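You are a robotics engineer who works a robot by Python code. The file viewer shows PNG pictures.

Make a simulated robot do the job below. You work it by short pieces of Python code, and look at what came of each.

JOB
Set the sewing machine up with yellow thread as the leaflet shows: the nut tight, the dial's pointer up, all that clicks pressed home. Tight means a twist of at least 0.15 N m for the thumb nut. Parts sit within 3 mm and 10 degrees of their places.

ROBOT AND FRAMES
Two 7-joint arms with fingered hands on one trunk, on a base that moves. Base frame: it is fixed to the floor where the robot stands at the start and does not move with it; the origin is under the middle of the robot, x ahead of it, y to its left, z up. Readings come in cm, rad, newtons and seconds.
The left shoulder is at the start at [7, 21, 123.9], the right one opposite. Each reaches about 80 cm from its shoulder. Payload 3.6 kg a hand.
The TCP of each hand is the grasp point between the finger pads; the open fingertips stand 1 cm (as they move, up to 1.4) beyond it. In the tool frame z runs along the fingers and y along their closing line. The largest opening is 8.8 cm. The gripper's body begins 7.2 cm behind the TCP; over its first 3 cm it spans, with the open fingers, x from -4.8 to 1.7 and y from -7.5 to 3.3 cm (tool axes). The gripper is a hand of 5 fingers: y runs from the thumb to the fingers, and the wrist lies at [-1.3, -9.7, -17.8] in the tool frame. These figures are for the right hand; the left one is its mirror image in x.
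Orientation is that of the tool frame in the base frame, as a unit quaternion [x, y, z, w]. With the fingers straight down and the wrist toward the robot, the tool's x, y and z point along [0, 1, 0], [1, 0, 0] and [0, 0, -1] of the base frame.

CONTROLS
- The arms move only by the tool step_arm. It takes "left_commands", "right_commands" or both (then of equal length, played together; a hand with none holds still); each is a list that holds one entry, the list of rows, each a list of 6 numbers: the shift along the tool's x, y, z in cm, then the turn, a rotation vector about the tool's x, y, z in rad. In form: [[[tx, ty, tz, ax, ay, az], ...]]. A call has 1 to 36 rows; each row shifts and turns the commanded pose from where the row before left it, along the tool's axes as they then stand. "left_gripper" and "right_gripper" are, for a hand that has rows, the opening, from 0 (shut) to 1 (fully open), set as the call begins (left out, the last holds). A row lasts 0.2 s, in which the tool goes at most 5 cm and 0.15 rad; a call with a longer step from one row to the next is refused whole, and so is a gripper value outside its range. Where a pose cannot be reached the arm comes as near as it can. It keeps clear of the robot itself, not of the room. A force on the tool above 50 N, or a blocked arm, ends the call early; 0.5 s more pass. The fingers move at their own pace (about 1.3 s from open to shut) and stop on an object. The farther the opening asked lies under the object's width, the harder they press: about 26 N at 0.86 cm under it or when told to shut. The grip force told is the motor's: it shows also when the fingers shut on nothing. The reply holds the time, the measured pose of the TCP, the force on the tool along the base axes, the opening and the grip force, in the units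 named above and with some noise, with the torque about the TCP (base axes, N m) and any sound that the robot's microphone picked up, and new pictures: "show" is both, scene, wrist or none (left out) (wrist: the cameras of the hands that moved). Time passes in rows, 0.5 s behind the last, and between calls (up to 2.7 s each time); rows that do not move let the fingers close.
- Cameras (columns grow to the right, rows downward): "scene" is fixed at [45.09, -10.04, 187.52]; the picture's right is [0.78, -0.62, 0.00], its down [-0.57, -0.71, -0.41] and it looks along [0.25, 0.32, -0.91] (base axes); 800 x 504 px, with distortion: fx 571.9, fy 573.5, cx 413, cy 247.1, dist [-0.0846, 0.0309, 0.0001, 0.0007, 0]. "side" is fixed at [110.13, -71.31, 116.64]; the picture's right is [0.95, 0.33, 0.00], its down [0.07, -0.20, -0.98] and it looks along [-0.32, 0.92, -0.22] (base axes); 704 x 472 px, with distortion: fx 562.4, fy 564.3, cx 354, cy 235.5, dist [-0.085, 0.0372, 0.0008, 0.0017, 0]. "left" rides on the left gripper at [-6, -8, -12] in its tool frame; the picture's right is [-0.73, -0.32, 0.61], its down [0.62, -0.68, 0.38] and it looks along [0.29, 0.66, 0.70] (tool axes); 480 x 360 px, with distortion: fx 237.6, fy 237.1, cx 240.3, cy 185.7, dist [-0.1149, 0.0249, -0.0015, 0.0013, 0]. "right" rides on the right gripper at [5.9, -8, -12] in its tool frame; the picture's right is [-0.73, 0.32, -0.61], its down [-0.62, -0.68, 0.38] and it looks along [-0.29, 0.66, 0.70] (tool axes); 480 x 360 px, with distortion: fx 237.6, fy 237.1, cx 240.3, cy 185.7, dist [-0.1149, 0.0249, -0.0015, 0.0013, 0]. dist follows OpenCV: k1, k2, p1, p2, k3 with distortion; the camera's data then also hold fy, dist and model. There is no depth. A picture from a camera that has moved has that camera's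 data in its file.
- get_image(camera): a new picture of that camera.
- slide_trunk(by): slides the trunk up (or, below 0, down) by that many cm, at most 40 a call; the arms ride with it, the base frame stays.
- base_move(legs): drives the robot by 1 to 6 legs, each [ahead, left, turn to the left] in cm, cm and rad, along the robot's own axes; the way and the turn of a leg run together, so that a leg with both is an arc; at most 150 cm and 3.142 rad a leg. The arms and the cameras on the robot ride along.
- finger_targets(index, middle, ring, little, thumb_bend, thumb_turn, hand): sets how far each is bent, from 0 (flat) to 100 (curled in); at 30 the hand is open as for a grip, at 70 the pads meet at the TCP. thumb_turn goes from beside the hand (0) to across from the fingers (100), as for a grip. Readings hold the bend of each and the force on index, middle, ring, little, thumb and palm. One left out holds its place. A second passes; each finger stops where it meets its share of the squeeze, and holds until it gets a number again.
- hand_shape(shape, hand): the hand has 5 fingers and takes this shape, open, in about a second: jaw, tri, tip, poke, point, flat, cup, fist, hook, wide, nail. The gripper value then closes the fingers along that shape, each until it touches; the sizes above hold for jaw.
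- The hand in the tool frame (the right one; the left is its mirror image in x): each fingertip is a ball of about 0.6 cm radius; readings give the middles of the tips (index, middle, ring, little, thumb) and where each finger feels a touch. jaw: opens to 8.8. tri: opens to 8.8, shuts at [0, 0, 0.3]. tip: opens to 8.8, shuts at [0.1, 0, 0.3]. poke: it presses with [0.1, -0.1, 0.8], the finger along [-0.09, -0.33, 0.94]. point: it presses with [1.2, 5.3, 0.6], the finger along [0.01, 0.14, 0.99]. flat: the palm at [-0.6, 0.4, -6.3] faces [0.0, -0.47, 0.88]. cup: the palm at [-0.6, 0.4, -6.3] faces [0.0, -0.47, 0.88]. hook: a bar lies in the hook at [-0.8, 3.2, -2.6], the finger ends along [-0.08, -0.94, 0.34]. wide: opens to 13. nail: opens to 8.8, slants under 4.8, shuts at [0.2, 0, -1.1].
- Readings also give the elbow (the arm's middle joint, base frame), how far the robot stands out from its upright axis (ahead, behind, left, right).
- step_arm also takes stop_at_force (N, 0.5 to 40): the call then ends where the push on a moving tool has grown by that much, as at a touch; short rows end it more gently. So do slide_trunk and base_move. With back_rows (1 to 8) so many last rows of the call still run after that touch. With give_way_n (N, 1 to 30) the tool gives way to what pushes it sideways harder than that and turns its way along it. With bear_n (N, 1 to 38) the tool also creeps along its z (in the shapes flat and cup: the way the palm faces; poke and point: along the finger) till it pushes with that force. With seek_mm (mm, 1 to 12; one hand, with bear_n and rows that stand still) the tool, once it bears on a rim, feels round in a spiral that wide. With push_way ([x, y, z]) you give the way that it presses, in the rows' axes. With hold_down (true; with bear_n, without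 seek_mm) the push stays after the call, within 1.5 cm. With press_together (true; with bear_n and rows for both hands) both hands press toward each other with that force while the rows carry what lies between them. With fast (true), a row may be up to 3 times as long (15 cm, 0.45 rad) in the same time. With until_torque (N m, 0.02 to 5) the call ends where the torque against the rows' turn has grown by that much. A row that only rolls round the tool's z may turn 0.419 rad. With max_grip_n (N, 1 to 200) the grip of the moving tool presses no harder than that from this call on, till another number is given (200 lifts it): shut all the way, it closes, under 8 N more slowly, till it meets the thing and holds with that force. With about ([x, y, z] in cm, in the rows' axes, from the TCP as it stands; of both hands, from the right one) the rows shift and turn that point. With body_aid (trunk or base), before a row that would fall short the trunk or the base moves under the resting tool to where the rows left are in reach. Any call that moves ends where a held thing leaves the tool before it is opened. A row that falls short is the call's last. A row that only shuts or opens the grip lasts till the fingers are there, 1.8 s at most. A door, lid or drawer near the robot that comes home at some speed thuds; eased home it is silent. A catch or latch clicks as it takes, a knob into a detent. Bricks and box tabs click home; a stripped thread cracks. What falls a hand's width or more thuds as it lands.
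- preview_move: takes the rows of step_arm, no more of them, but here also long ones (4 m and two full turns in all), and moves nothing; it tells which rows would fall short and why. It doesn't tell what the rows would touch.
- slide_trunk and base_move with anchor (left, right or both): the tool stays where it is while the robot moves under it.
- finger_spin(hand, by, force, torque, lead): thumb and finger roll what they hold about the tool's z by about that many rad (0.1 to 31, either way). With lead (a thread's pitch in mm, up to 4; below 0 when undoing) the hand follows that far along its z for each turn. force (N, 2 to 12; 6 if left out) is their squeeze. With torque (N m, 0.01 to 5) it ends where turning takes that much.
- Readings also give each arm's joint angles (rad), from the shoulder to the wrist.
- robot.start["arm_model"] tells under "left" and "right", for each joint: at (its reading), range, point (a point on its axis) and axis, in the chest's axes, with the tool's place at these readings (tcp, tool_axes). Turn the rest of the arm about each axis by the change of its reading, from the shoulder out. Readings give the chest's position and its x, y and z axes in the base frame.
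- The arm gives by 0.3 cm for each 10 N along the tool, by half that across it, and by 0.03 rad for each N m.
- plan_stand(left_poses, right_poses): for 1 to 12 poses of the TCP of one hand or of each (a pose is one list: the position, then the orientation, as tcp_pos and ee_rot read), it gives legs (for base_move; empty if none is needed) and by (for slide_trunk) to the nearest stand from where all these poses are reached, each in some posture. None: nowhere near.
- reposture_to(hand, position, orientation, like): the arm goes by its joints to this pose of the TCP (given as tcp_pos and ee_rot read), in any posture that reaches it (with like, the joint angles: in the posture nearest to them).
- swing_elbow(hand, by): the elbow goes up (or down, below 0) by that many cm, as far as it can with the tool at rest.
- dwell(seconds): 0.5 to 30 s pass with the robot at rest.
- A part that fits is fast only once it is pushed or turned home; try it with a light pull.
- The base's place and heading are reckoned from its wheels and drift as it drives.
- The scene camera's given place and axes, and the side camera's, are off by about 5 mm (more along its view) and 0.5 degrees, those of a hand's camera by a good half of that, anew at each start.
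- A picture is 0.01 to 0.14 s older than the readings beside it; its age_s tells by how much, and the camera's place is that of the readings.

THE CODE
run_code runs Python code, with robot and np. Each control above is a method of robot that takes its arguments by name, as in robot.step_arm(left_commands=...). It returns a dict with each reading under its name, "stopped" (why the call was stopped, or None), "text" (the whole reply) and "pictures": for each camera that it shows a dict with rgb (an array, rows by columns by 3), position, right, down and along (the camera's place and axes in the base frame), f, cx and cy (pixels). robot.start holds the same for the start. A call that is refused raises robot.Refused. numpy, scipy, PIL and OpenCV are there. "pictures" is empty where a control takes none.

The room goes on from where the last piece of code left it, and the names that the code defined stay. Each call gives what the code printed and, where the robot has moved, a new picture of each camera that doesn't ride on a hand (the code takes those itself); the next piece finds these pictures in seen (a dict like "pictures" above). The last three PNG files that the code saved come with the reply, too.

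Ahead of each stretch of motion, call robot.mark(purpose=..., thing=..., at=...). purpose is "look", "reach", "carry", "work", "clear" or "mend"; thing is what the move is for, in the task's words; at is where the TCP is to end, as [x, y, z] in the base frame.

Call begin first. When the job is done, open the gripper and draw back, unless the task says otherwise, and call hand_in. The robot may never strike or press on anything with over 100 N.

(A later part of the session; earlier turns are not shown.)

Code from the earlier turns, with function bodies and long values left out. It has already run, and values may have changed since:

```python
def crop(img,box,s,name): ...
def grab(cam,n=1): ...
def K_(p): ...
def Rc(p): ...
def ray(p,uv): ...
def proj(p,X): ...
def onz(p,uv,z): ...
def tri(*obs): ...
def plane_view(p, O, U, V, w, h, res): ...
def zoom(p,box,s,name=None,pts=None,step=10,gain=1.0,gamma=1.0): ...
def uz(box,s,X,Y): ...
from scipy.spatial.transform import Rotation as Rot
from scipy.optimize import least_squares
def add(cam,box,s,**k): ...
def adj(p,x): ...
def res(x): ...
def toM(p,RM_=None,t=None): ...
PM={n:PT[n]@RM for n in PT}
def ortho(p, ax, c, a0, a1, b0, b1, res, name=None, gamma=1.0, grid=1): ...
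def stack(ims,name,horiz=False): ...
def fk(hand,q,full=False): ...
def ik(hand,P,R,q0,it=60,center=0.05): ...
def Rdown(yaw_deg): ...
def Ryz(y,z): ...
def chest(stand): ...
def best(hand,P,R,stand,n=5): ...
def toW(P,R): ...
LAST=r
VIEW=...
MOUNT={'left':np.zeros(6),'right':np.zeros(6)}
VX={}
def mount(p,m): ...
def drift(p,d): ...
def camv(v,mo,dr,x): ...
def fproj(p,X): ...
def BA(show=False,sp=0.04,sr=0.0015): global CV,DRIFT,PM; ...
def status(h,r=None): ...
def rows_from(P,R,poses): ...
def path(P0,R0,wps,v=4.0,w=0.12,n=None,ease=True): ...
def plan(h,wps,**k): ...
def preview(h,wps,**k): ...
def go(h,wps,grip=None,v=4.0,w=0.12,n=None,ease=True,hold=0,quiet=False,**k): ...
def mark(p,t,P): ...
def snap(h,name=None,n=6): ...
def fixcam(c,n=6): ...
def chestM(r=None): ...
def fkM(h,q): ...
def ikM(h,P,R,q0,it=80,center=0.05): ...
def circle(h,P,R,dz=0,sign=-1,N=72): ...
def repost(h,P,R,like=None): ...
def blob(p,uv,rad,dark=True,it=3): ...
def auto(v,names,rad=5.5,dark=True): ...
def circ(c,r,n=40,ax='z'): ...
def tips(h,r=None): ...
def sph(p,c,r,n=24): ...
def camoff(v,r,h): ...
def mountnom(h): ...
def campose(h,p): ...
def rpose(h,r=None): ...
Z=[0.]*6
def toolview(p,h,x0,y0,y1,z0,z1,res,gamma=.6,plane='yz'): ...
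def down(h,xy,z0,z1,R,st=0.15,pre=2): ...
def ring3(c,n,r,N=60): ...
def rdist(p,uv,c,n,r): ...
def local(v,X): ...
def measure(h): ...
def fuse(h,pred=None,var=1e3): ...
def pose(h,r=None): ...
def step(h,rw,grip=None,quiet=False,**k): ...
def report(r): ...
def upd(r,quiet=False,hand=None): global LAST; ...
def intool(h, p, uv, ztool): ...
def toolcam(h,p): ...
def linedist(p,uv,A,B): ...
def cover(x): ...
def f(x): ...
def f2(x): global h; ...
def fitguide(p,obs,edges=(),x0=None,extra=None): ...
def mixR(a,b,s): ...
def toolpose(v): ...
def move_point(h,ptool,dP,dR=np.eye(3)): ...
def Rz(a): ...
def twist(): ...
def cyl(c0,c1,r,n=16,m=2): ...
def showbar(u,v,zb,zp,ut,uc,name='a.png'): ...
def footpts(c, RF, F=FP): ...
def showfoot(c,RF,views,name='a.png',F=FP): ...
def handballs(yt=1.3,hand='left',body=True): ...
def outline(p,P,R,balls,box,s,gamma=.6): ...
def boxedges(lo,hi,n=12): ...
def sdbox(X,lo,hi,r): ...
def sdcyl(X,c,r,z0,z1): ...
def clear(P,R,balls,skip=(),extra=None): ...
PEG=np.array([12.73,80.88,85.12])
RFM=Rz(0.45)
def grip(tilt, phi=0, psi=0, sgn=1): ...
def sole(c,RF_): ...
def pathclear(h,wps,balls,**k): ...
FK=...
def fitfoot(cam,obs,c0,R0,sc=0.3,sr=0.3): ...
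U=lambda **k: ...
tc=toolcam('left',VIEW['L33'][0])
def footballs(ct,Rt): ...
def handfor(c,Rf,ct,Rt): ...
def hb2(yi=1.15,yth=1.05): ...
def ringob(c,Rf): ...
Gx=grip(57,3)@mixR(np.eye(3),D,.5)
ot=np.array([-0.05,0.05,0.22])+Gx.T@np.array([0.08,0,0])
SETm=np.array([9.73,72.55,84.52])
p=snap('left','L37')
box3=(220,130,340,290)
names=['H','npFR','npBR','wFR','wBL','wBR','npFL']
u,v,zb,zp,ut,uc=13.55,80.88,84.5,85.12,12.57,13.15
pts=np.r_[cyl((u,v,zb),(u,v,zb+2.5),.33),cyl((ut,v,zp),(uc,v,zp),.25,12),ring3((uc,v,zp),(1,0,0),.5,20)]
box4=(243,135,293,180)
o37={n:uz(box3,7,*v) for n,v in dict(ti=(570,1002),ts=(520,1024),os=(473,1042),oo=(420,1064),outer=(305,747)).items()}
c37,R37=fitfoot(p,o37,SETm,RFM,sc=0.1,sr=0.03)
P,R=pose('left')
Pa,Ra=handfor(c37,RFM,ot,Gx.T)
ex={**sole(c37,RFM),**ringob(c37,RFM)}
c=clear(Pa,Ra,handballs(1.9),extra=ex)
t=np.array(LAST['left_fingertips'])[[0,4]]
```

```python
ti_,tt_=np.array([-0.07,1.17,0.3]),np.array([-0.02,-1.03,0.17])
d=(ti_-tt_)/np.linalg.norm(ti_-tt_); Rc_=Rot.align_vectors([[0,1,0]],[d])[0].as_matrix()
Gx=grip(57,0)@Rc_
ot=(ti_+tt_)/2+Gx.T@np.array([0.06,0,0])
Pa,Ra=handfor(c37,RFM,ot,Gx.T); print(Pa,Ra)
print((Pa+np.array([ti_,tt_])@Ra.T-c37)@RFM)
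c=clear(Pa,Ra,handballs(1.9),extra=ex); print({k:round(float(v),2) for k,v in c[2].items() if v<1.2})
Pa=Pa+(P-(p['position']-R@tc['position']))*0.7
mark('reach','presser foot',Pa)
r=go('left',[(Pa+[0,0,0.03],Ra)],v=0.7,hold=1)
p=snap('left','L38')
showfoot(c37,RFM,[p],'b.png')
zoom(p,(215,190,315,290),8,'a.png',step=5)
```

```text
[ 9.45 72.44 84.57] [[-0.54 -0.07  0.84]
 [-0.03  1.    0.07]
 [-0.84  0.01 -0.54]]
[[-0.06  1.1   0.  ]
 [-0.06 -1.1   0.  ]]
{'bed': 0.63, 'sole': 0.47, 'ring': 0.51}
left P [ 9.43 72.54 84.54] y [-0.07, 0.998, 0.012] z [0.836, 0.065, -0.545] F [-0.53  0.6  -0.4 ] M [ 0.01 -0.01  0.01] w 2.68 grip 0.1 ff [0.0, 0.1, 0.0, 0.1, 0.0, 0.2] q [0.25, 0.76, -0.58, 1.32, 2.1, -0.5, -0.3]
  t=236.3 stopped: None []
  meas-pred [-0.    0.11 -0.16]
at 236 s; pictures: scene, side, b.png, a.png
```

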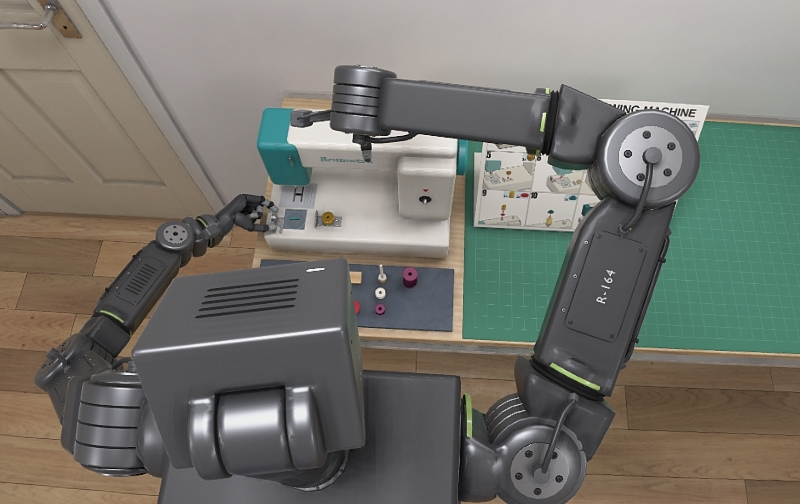

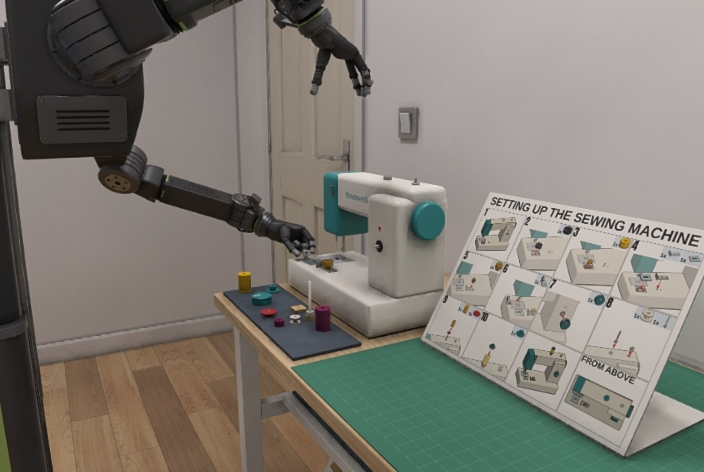

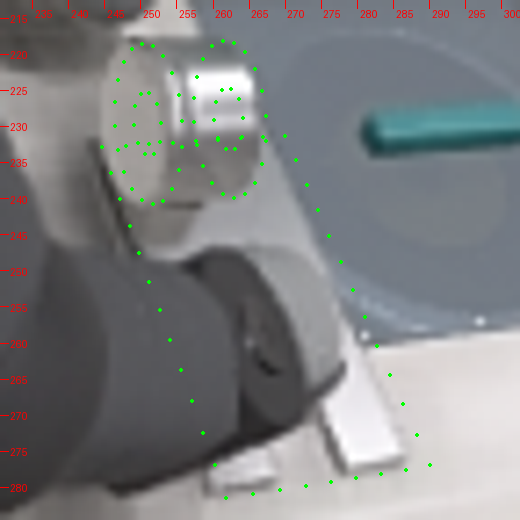

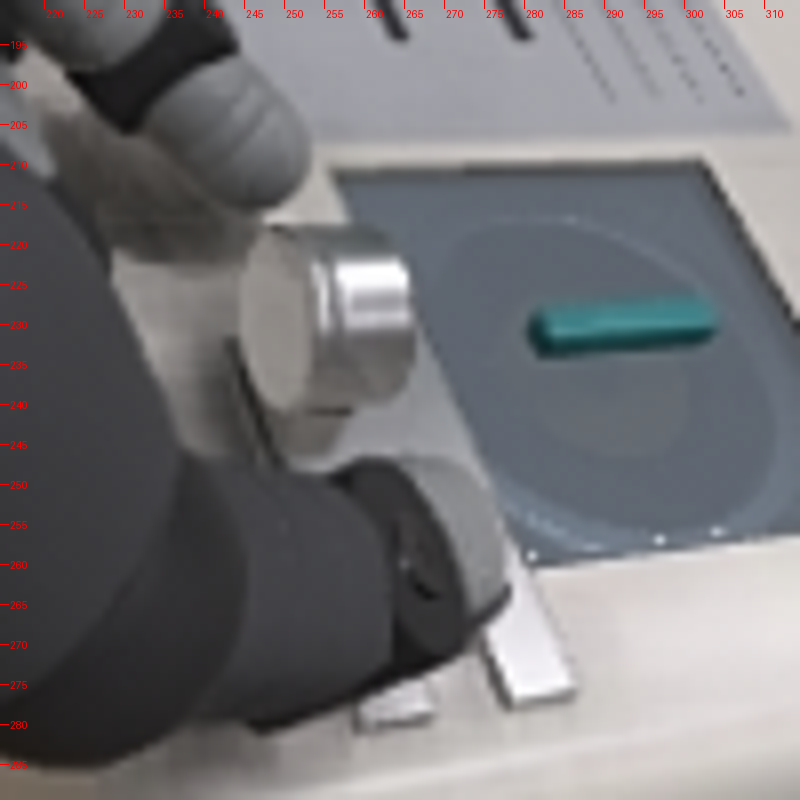

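```python
box5=(215,190,315,290)
o38={n:uz(box5,8,*v) for n,v in dict(ti=(577,692),ts=(510,702),os=(433,715),oo=(360,720),outer=(277,320)).items()}
P,R=pose('left')
ct,Rt=fitfoot(tc,o38,R.T@(c37-P),R.T@RFM,sc=0.08,sr=0.02)
print(ct,ot,'tips in foot frame',(np.array([ti_,tt_])-ct)@Rt)
```

```text
d [ 0.01  0.13 -0.  ] rot(deg) in foot frame [ 0.57  0.32 -0.24] res px [ 0.3  0.1 -0.8  0.1  0.9 -0.1 -0.2  0.5 -0.2 -0.4] sd [0.04 0.03 0.06] [0.98 0.93 0.71]
[-0.09  0.09  0.28] [-0.08  0.07  0.29] tips in foot frame [[-0.06  1.08 -0.03]
 [-0.05 -1.12 -0.  ]]
at 236 s; pictures: none, as the robot has not moved
```

```python
r=step('left',[Z],grip=0,max_grip_n=8)
p=snap('left','L39')
zoom(p,box5,8,'a.png',step=5,pts=fproj(tc,footpts(ct,Rt)))
print(np.round(LAST['left_fingertips'],2)[[0,4]])
```

```text
left P [ 9.43 72.57 84.52] y [-0.07, 0.998, 0.012] z [0.836, 0.065, -0.545] F [ 0.11 -0.43  0.3 ] M [ 0.    0.03 -0.01] w 1.1 grip 3.9 ff [2.9, 0.0, 0.1, 0.1, 2.9, 0.0] q [0.25, 0.76, -0.58, 1.32, 2.1, -0.5, -0.3]
  t=238.0 stopped: None []
  meas-pred [-0.01  0.06 -0.06]
[[ 0.02  1.13  0.33]
 [-0.01 -1.12  0.23]]
at 238 s; pictures: scene, side, a.png
```

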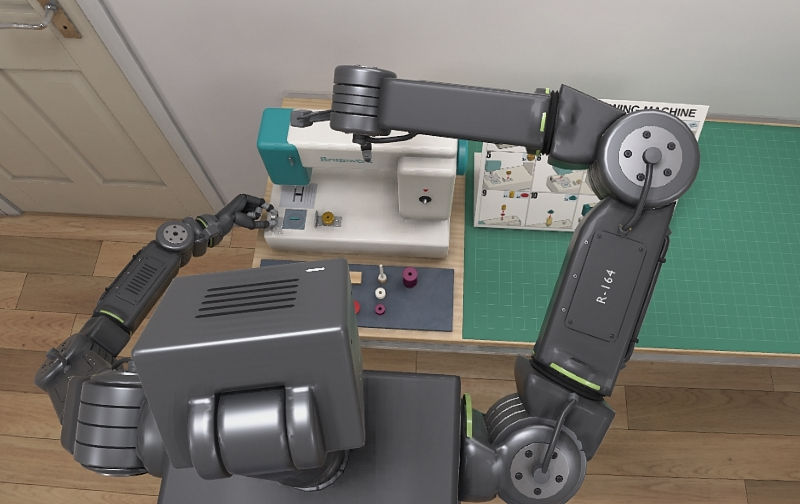

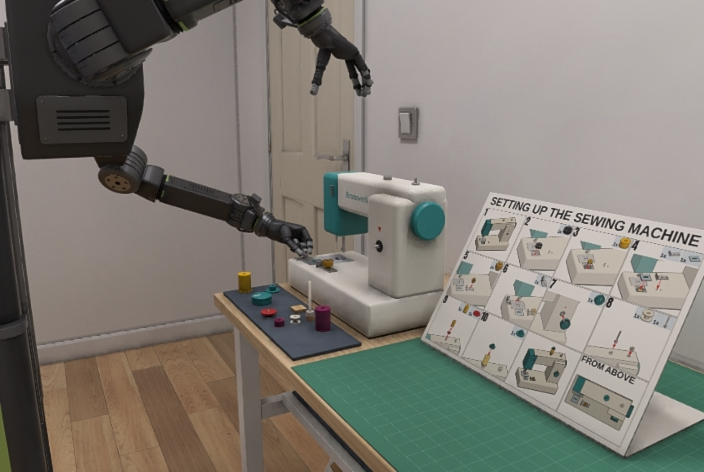

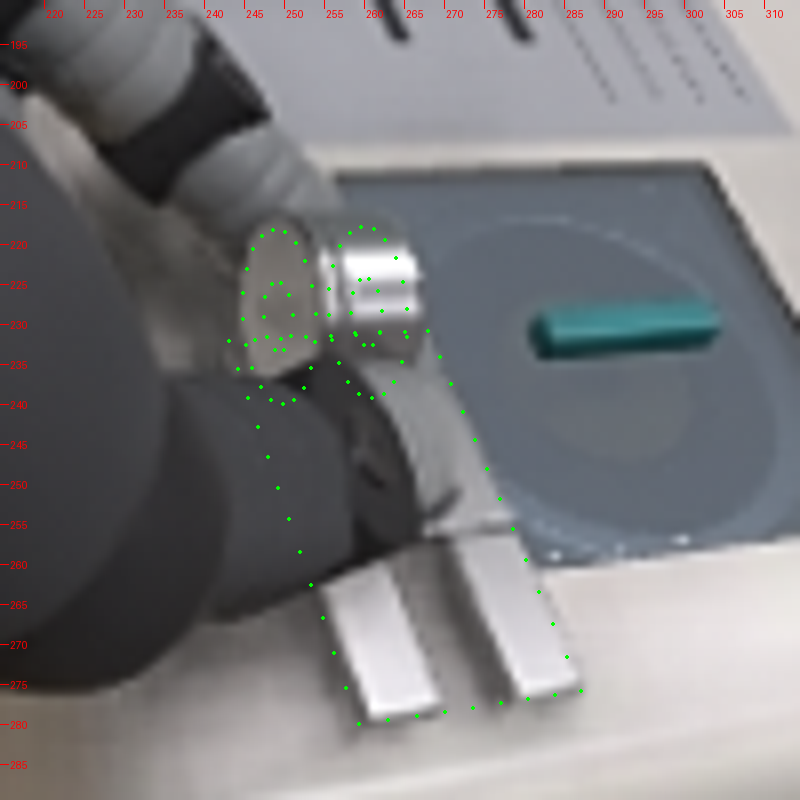

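```python
PEG=np.array(PEG)
P,R=pose('left')
Pp,Rp=handfor(PEG-[1.5,0,0],RFM,ct,Rt)
w=[(P+[0.0,0.3,0.7],Rp),((10.2,77.0,Pp[2]+0.1),Rp),(Pp,Rp)]
pathclear('left',w,handballs(1.15))
ps=path(P,R,w,v=0.5,w=0.03,ease=False); print([round(float(clear(a,b,footballs(ct,Rt))[0]),1) for a,b in ps])
mark('carry','presser foot',Pp)
r=go('left',w,v=1.3,hold=1)
p=snap('left','L40',n=10)
zoom(p,(0,0,480,360),2,'a.png',step=20)
box6=(230,185,310,290)
stack([zoom(p,box6,9,step=5),zoom(p,box6,9,step=5,pts=np.r_[fproj(tc,footpts(ct,Rt)),fproj(p,pts)])],'b.png',True)
print(np.round(LAST['left_fingertips'],2)[[0,4]])
```

```text
min clearance 1.07 bed at [ 9.43 72.71 84.99] step 0 of 18
[0.2, 0.5, 0.5, 0.5, 0.5, 0.5, 0.5, 0.5, 0.5, 0.5, 0.5, 0.5, 0.5, 0.5, 0.5, 0.5, 0.5, 0.5]
left P [10.95 80.82 85.28] y [-0.076, 0.997, 0.001] z [0.84, 0.065, -0.539] F [-0.5  -0.04  0.6 ] M [ 0.    0.   -0.01] w 0.97 grip 4.1 ff [2.8, 0.0, 0.0, 0.1, 2.8, 0.0] q [0.53, 0.57, -0.63, 0.95, 2.04, -0.63, -0.31]
  t=240.3 stopped: None []
  meas-pred [-0.    0.07  0.14]
[[-0.1   1.11  0.34]
 [ 0.02 -1.05  0.29]]
at 240 s; pictures: scene, side, a.png, b.png
```

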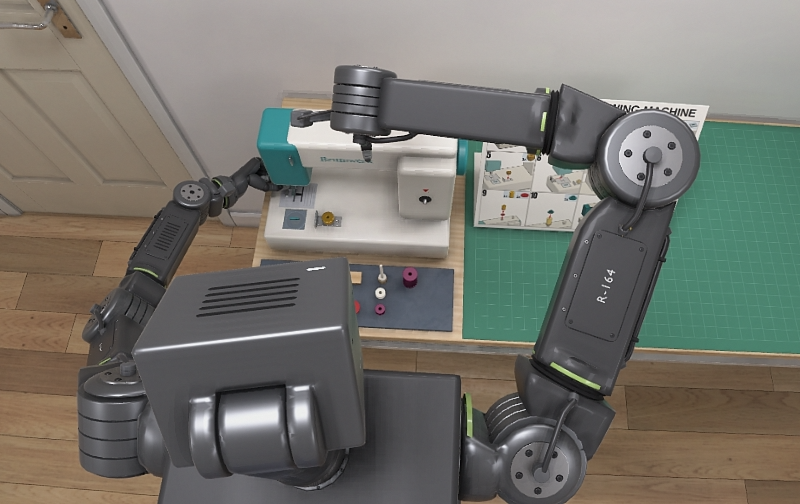

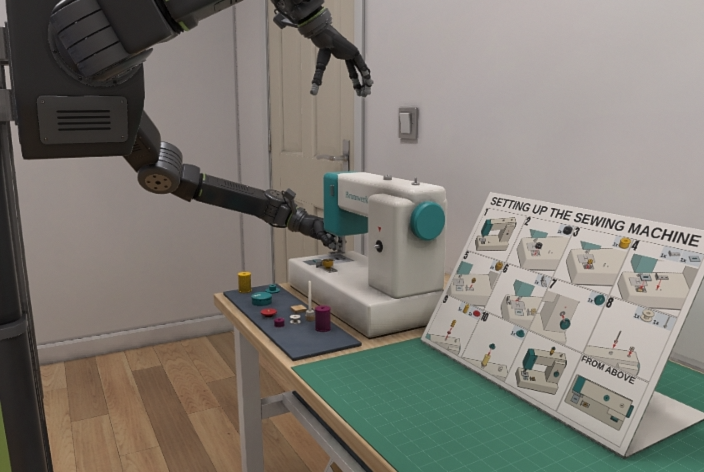

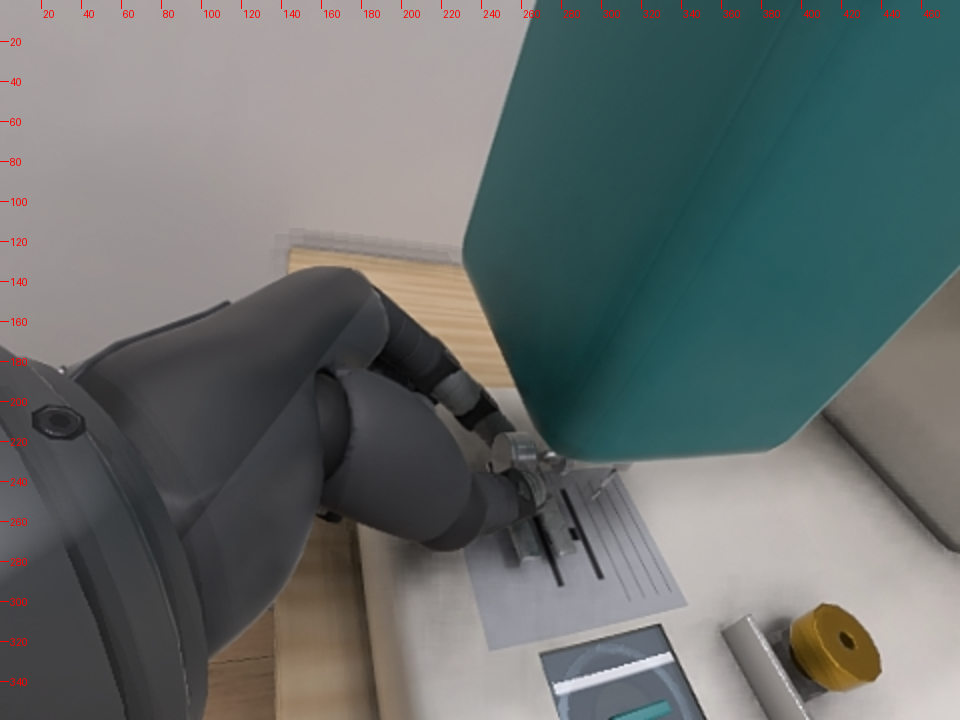

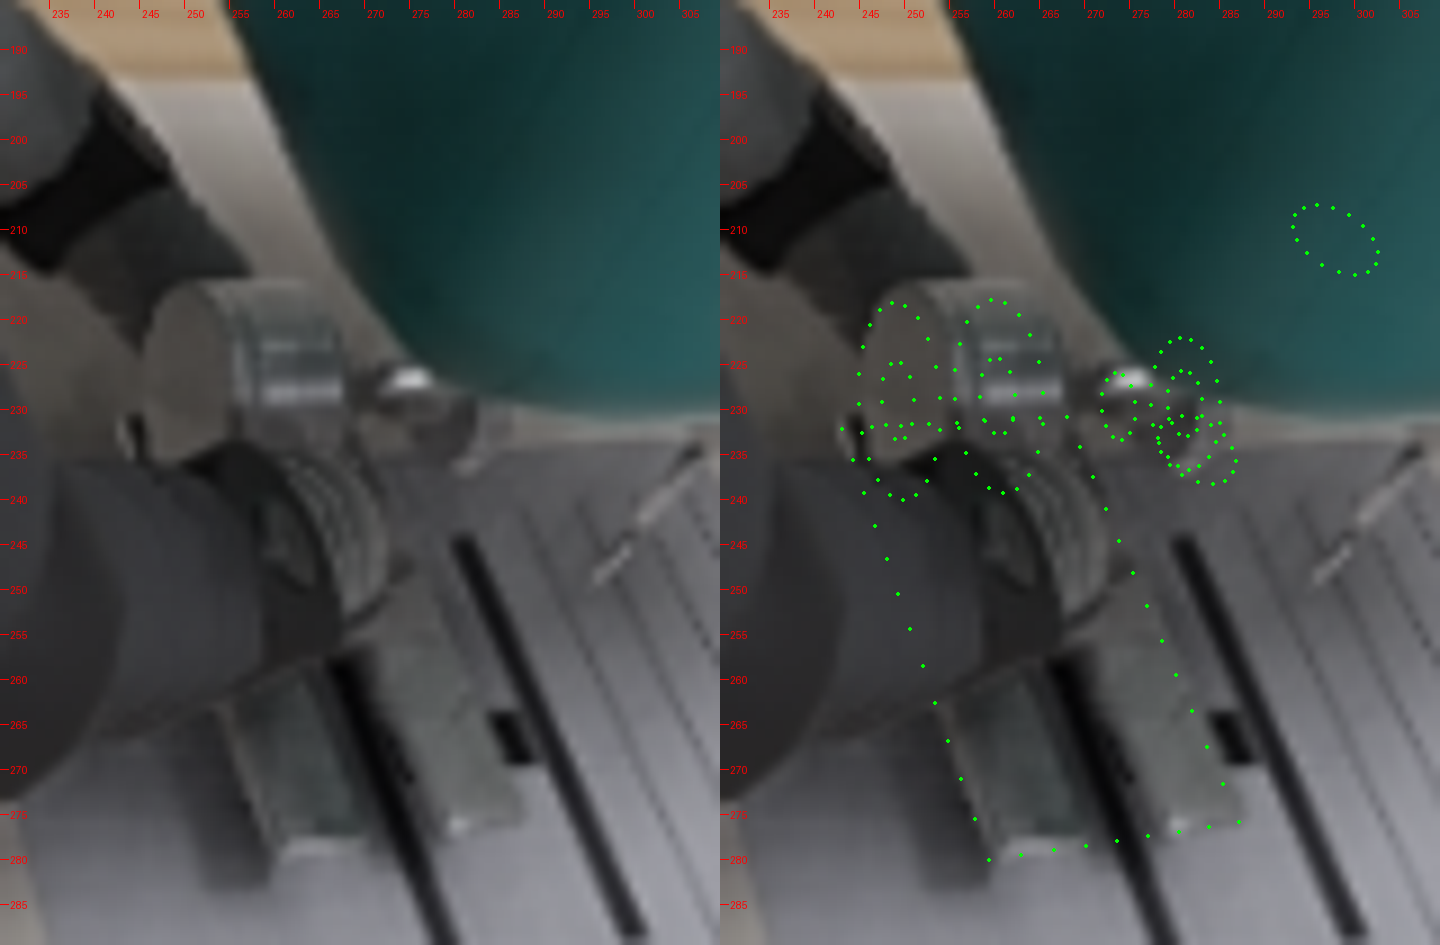

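```python
box7=(236,208,296,288)
cams={k:mount(VIEW[k][0],MOUNT['left']) for k in ('L38','L39','L40')}
stack([zoom(cams['L38'],box7,12,step=5,gamma=1),zoom(cams['L40'],box7,12,step=5,gamma=.75,gain=1.3)],'a.png',True)
sd=fixcam('side'); c=fproj(sd,PEG).astype(int); print(c)
zoom(sd,(c[0]-25,c[1]-20,c[0]+25,c[1]+20),18,'b.png',step=5,gamma=.7)
```

```text
[341 247]
at 240 s; pictures: a.png, b.png
```

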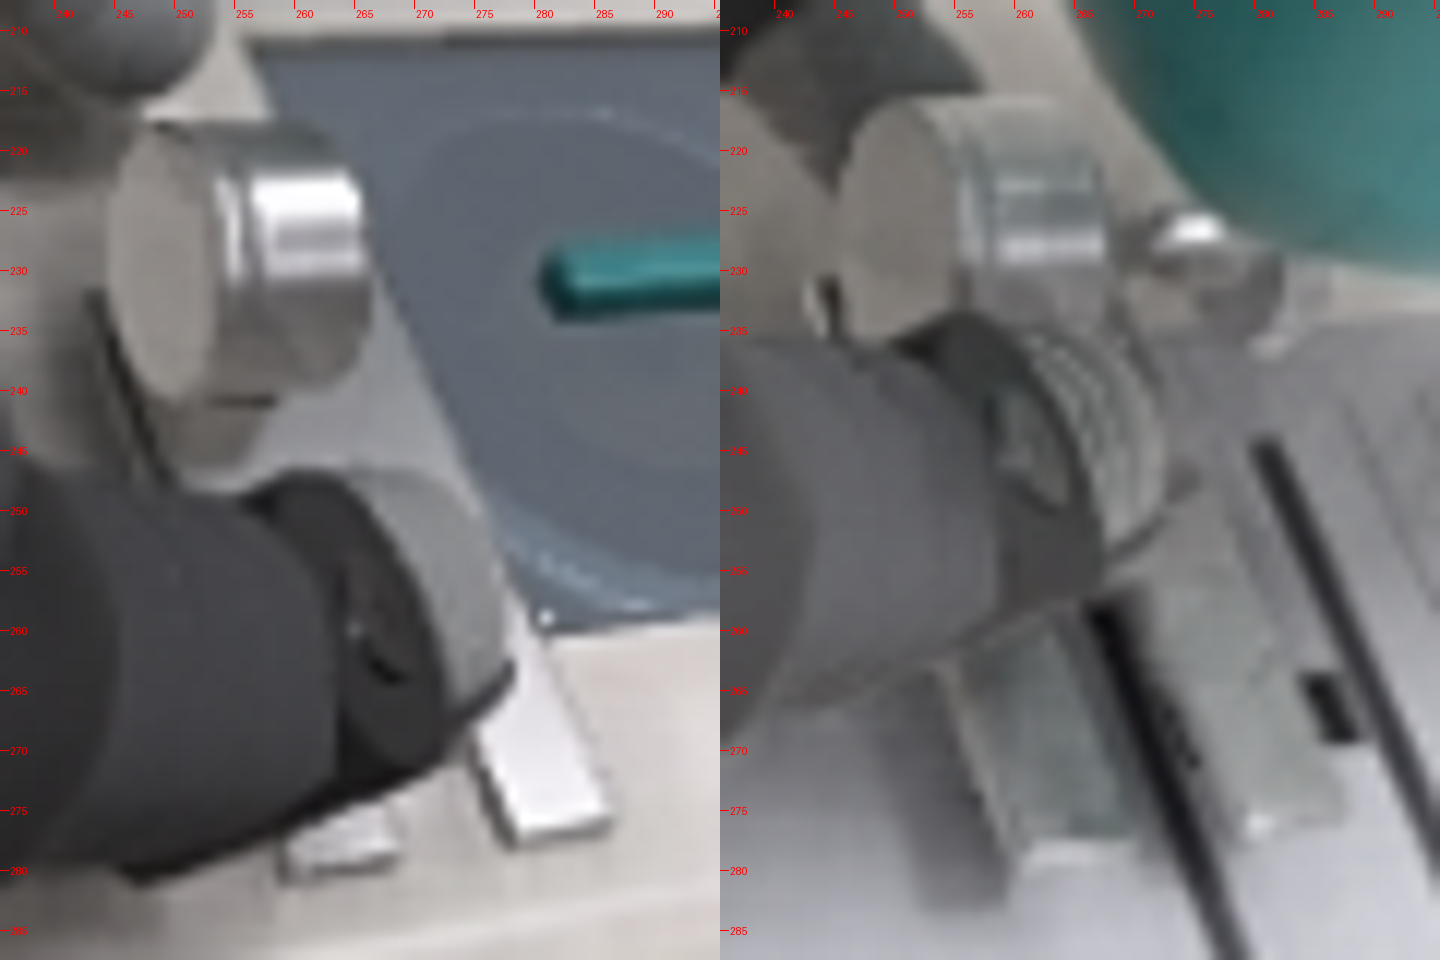

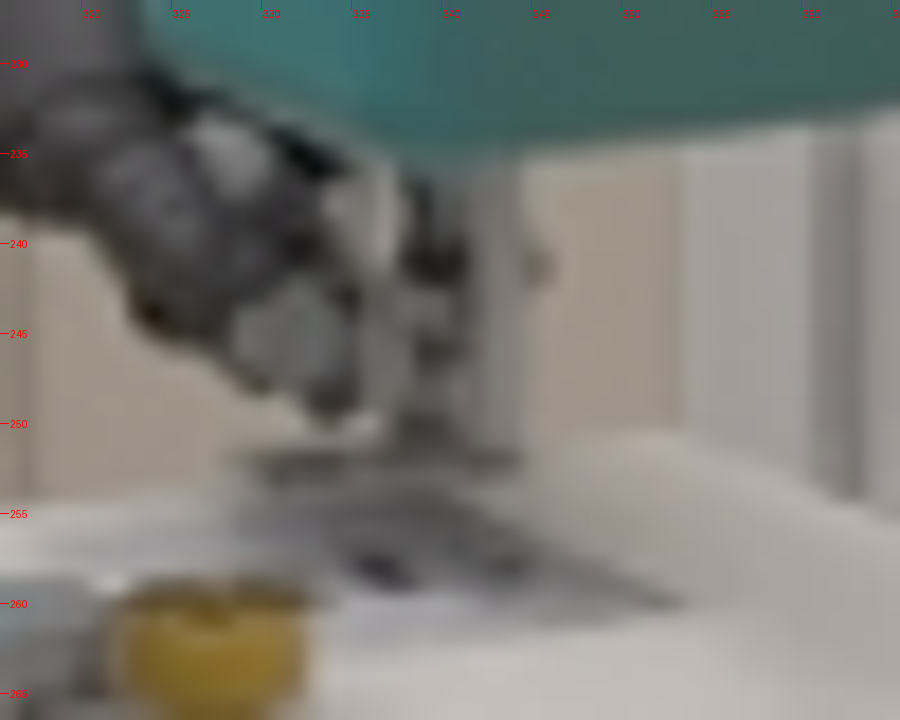

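```python
names=['H','npFR','npBR','wFR','wBL','wBR','npFL','wFL']
def predz(k,names,pad=12,s=None,extra=None):
    p=mount(VIEW[k][0],MOUNT[VIEW[k][1]]); q=fproj(p,np.array([PM[n] for n in names]+(extra or [])))
    b=(max(0,int(q[:,0].min())-pad),max(0,int(q[:,1].min())-pad),min(480,int(q[:,0].max())+pad),min(360,int(q[:,1].max())+pad))
    s=s or int(1000/max(b[2]-b[0],b[3]-b[1])); print(k,b,s)
    return zoom(p,b,s,pts=q,step=10,gamma=.85),b,s
i1,b1,s1=predz('L40',names,extra=[PEG]); i1.save('a.png')
i2,b2,s2=predz('L38',names,extra=[PEG]); i2.save('b.png')
i3,b3,s3=predz('L35',names,extra=[PEG]); i3.save('c.png')
```

```text
L40 (236, 217, 384, 360) 6
L38 (227, 138, 343, 273) 7
L35 (238, 81, 365, 261) 5
at 240 s; pictures: a.png, b.png, c.png
```

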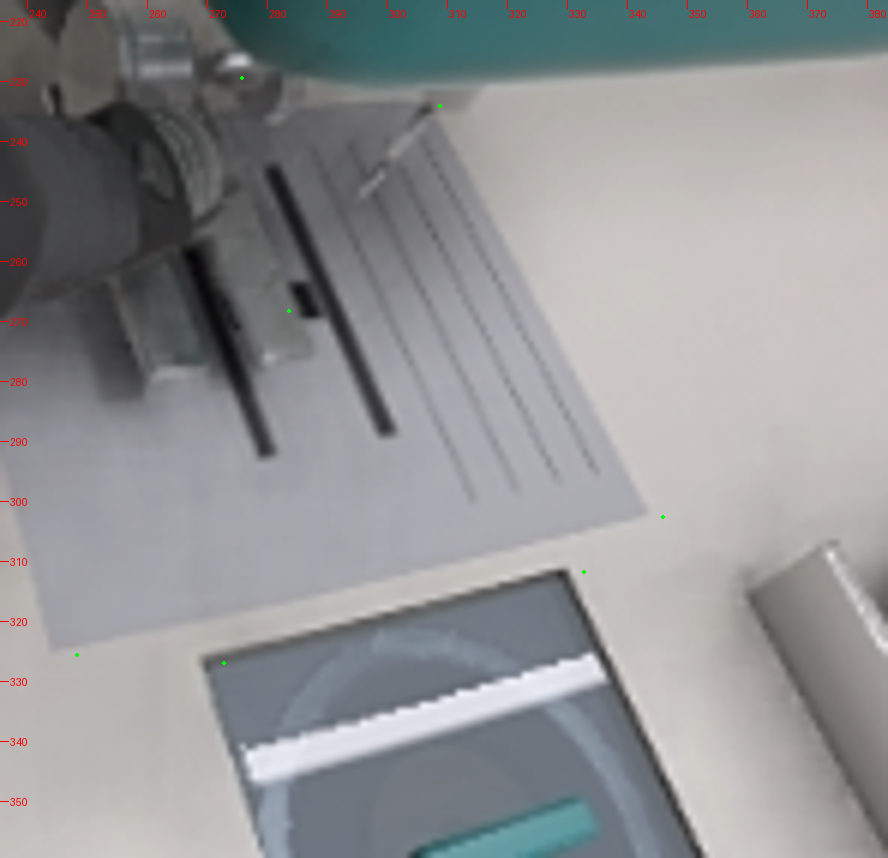

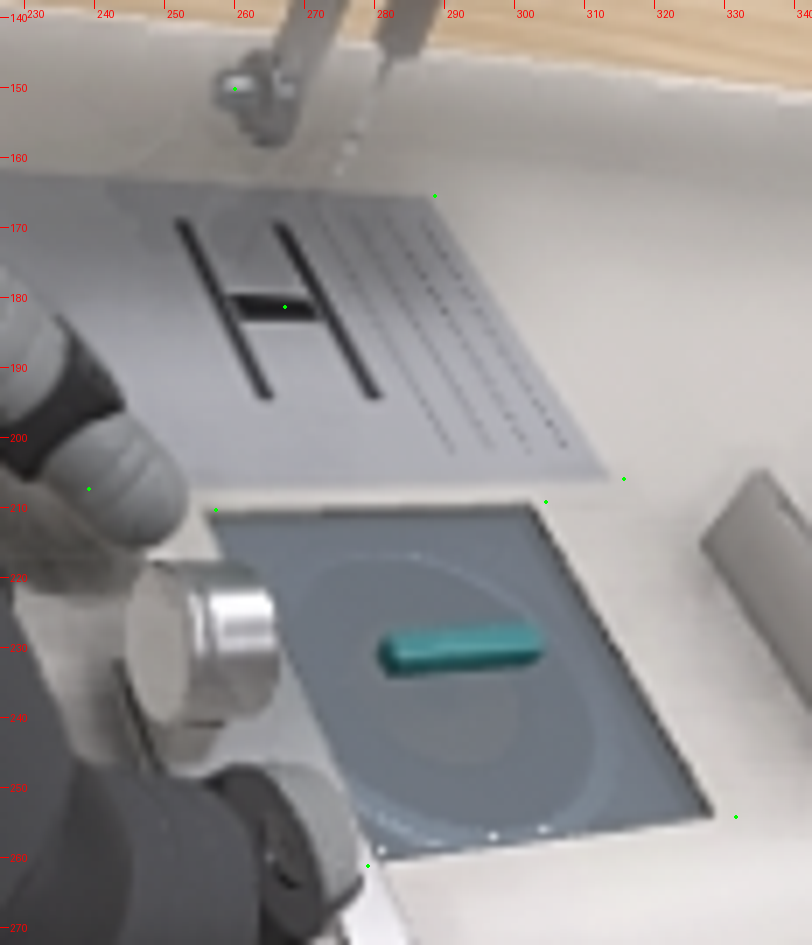

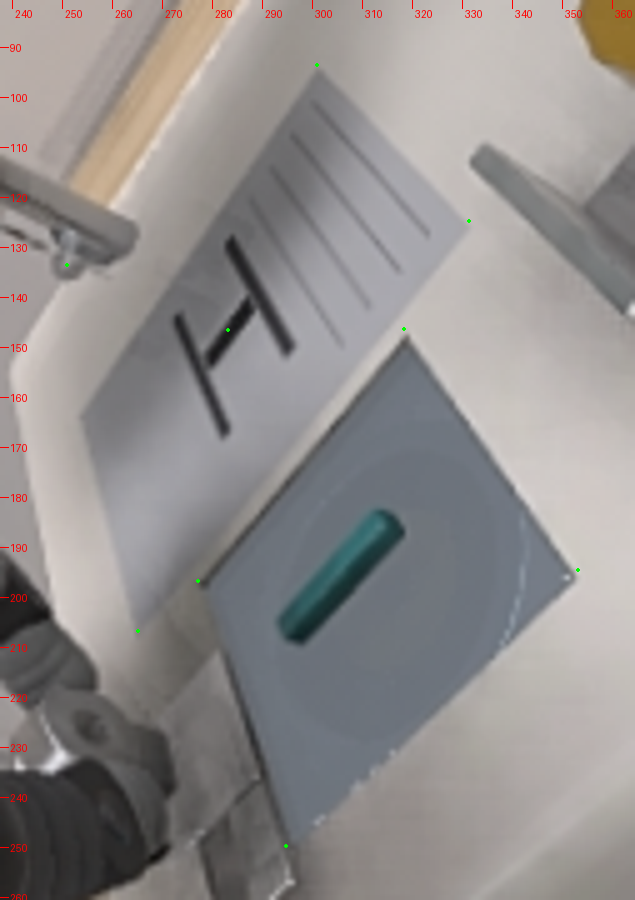

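```python
add('L40',b1,s1,npFR=(648,513),wBR=(567,568),wBL=(201,658),npFL=(50,652),sFL=(268,457),sFR=(388,435),sBR=(272,166))
add('L38',b2,s2,npFR=(611,478),npBR=(430,198),wBR=(531,504),wBL=(204,511),wFR=(714,816),H=(272,307),sFL=(265,399),sFR=(375,399),sBR=(278,222),sBL=(180,219))
add('L37',box3,7,npFR=(622,520),npBR=(403,266),wBR=(562,553),wBL=(285,603),wFR=(777,822),H=(299,396),sFL=(314,489),sFR=(409,475),sBR=(282,309),sBL=(192,316))
add('L35',b3,s3,npFR=(467,224),npBR=(318,69),wBR=(406,336),wBL=(200,585),wFR=(576,575),H=(230,333),sFL=(226,436),sFR=(291,354),sBR=(229,237),sBL=(178,314),npFL=(139,632))
import time; t0=time.time(); BA(sp=0.07,sr=0.0025); print(time.time()-t0)
k=np.array([1,1,1,57.3,57.3,57.3])
for v in ('L35','L37','L38','L40'): print(v,VX[v]*k)
ims=[]
for v in ('L35','L37','L38','L40'):
    c=fproj(CV[v],PEG+[0.3,0,0]).astype(int); b=(c[0]-14,c[1]-14,c[0]+14,c[1]+14); print(v,b)
    ims.append(stack([zoom(CV[v],b,14,step=5,gamma=.9),zoom(CV[v],b,14,step=5,gamma=.9,pts=fproj(CV[v],pts))],None))
stack(ims,'a.png',True)
```

```text
cost 93.6 mountL [-0.32  0.06  0.2  -0.13 -0.06  0.04] mountR [ 0.26  0.06 -0.07  0.03  0.19 -0.26] drift [-0.47 -0.34  0.02 -0.01 -0.    0.43]
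L40 [ 0.12 -0.04 -0.03 -0.05 -0.03 -0.05] rms 0.20 []
20.24579167366028
L35 [ 0.04 -0.01  0.02  0.03  0.01 -0.01]
L37 [-0.03  0.03 -0.01 -0.02  0.    0.05]
L38 [ 0.02 -0.06  0.07 -0.01 -0.06  0.01]
L40 [ 0.12 -0.04 -0.03 -0.05 -0.03 -0.05]
L35 (np.int64(238), np.int64(116), np.int64(266), np.int64(144))
L37 (np.int64(242), np.int64(143), np.int64(270), np.int64(171))
L38 (np.int64(248), np.int64(136), np.int64(276), np.int64(164))
L40 (np.int64(263), np.int64(213), np.int64(291), np.int64(241))
at 240 s; pictures: a.png
```

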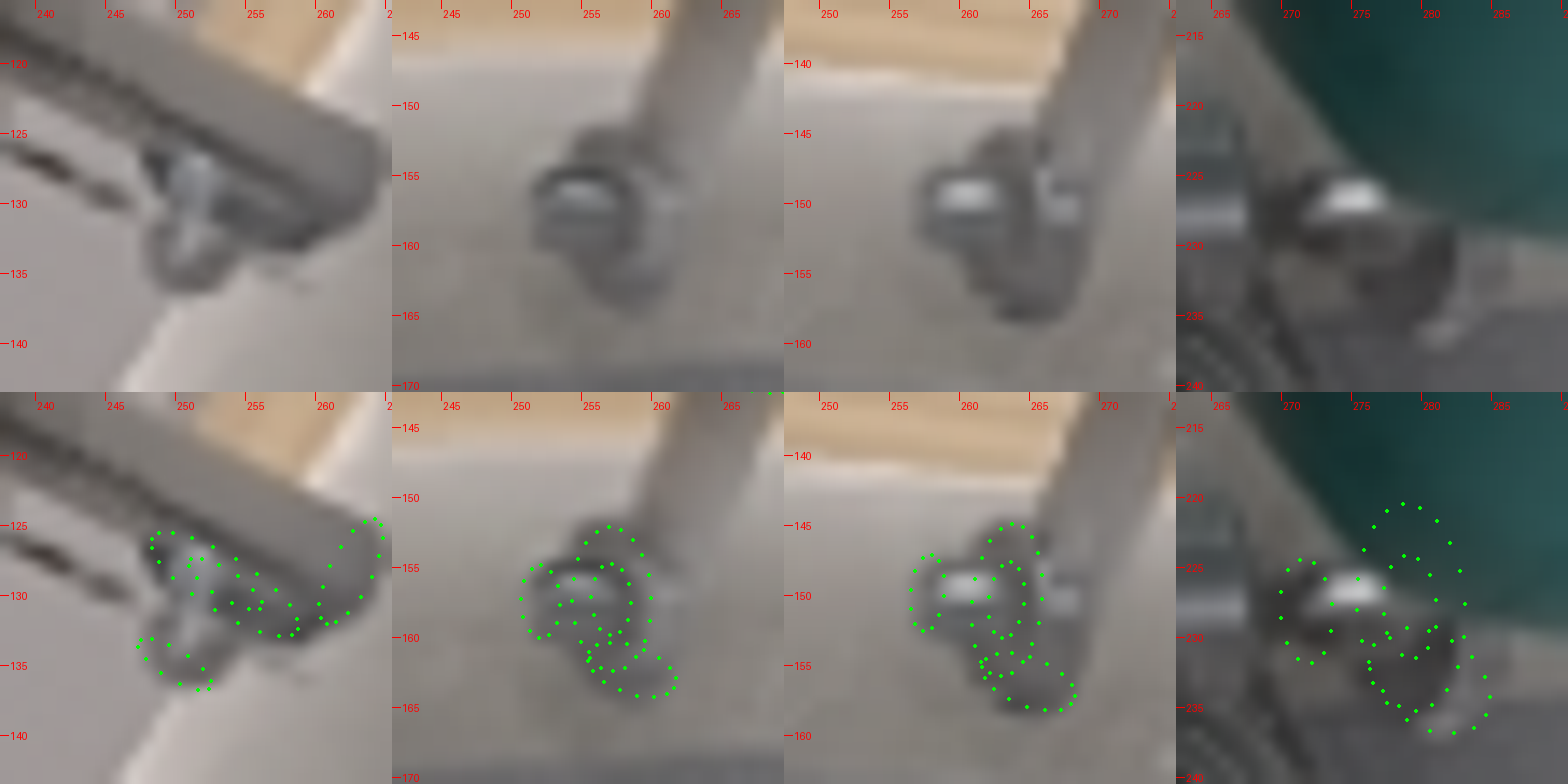

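```python
tc=toolcam('left',VIEW['L40'][0])
V=lambda **k:{n:uz(box7,12,*v) for n,v in k.items()}
f38=V(outer=(165,262),ti=(612,822),ts=(512,838),os=(398,858),oo=(283,868),heelo=(93,292))
f40=V(outer=(178,238),ti=(625,815),ts=(525,832),os=(410,852),oo=(292,862),heelo=(95,282))
# the foot stood flat on the bed in L37/L38: fit its place from both
def res(x):
    Rf=Rz(x[3]); c=x[:3]
    return np.r_[np.concatenate([(fproj(CV[v],c+np.array([FK[n] for n in ob])@Rf.T)-np.array(list(ob.values()))).ravel()/0.5 for v,ob in (('L37',o37),('L38',f38))]),(x[2]-84.59)/0.05]
s=least_squares(res,np.r_[c37,0.45]); print(s.x,(res(s.x)*.5).round(1))
c38=s.x[:3]; R38=Rz(s.x[3]); Pt,Rtl=toolpose('L38'); ct0=Rtl.T@(c38-Pt); Rt0=Rtl.T@R38; print('before pinch',ct0)
bias={n:f38[n]-fproj(tc,ct0+Rt0@np.array(FK[n])) for n in f38}; print(bias)
ct,Rt=fitfoot(tc,{n:np.array(f40[n])-bias[n] for n in f40},ct0,Rt0,sc=0.07,sr=0.15)
Pt,Rtl=toolpose('L40'); cw=Pt+Rtl@ct; Rw=Rtl@Rt
print('ring',cw,'bore mouth',cw+0.42*Rw[:,0],'rot err',np.degrees(Rot.from_matrix(RFM.T@Rw).as_rotvec()))
print('ct',ct,'tips in foot frame',(np.array([[-0.05,1.12,0.33],[0,-1.08,0.26]])-ct)@Rt)
print('tool by BA',Pt,'est',pose('left')[0])
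```

```text
[ 9.67 72.55 84.49 -0.4 ] [ 0.7  0.5  0.2 -0.1  0.4 -0.2 -0.3 -0.6 -0.6 -0.8 -0.7 -0.9  0.7  0.5 -0.6  0.4  0.7  0.1 -0.2  0.5 -0.4  0.  -1. ]
before pinch [-0.16 -0.02  0.1 ]
{'outer': array([0.71, 0.85]), 'ti': array([-0.74, -0.53]), 'ts': array([ 0.63, -0.39]), 'os': array([-0.71, -0.08]), 'oo': array([ 0.17, -0.47]), 'heelo': array([ 0.36, -0.  ])}
d [-0.11 -0.   -0.04] rot(deg) in foot frame [-1.1   1.48 -0.03] res px [-0.1  0.8 -0.3  0.1 -0.2 -0.2 -0.1 -0.3  0.2 -0.4  0.3  0.2] sd [0.03 0.03 0.05] [1.26 1.33 0.81]
ring [11.2  80.77 85.45] bore mouth [11.62 80.76 85.44] rot err [-1.73  0.95 -0.48]
ct [-0.27 -0.03  0.06] tips in foot frame [[ 0.03  1.16 -0.29]
 [ 0.11 -1.04 -0.36]]
tool by BA [11.   80.78 85.25] est [10.95 80.82 85.28]
at 240 s; pictures: none, as the robot has not moved
```

```python
tgt=np.array([11.85,80.87,85.15])
Pn,Rn=move_point('left',ct,tgt-cw,RFM@Rw.T)
print(Pn, clear(Pn,Rn,handballs(1.1))[:2], clear(Pn+[0.9,0,0],Rn,handballs(1.1))[2])
mark('carry','presser foot',Pn)
r=go('left',[(Pn,Rn)],n=3,hold=1)
p=snap('left','L41',n=10)
zoom(p,box7,12,'b.png',step=5,gamma=.75,gain=1.3,pts=fproj(tc,ct+np.array(list(FK.values()))@Rt.T))
i1,b1,s1=predz('L41',['H','npFR','npBR','wBL','wBR','npFL','sFL','sFR','sBR'],extra=[PEG]); i1.save('a.png')
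```

```text
[11.61 80.93 84.98] (np.float64(0.8404087590585849), 'bar') {'head': np.float64(1.1553363519871545), 'bed': np.float64(0.5103980107841665), 'arm': np.float64(10.268169631064312), 'col': np.float64(21.283428289566213), 'mat': np.float64(6.66813482253454), 'needle': np.float64(0.49906778635054694), 'bar': np.float64(0.2133983519907755), 'lever': np.float64(8.950032729549566), 'cap': np.float64(15.081904239839352), 'dial': np.float64(19.546703936455668), 'yspool': np.float64(14.503313362977957), 'pspool': np.float64(28.055619788184043), 'pin': np.float64(24.398394073256373), 'felt': np.float64(25.2812060918209), 'wbob': np.float64(26.555772200073957), 'pbob': np.float64(29.172417896952044), 'ped': np.float64(20.581531891471315), 'nut': np.float64(8.35718246920098), 'fence': np.float64(6.451640624213779), 'rib': np.float64(5.001347216728539)}
left P [11.6  80.92 84.94] y [-0.085, 0.996, 0.03] z [0.848, 0.088, -0.523] F [-0.84  0.19 -0.3 ] M [ 0.01 -0.03 -0.01] w 0.97 grip 3.5 ff [2.8, 0.1, 0.0, 0.0, 2.9, 0.1] q [0.52, 0.54, -0.59, 0.93, 2.06, -0.63, -0.37]
  t=241.2 stopped: None []
  meas-pred [-0.02 -0.01 -0.09]
L41 (224, 213, 353, 339) 7
at 241 s; pictures: scene, side, b.png, a.png
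```

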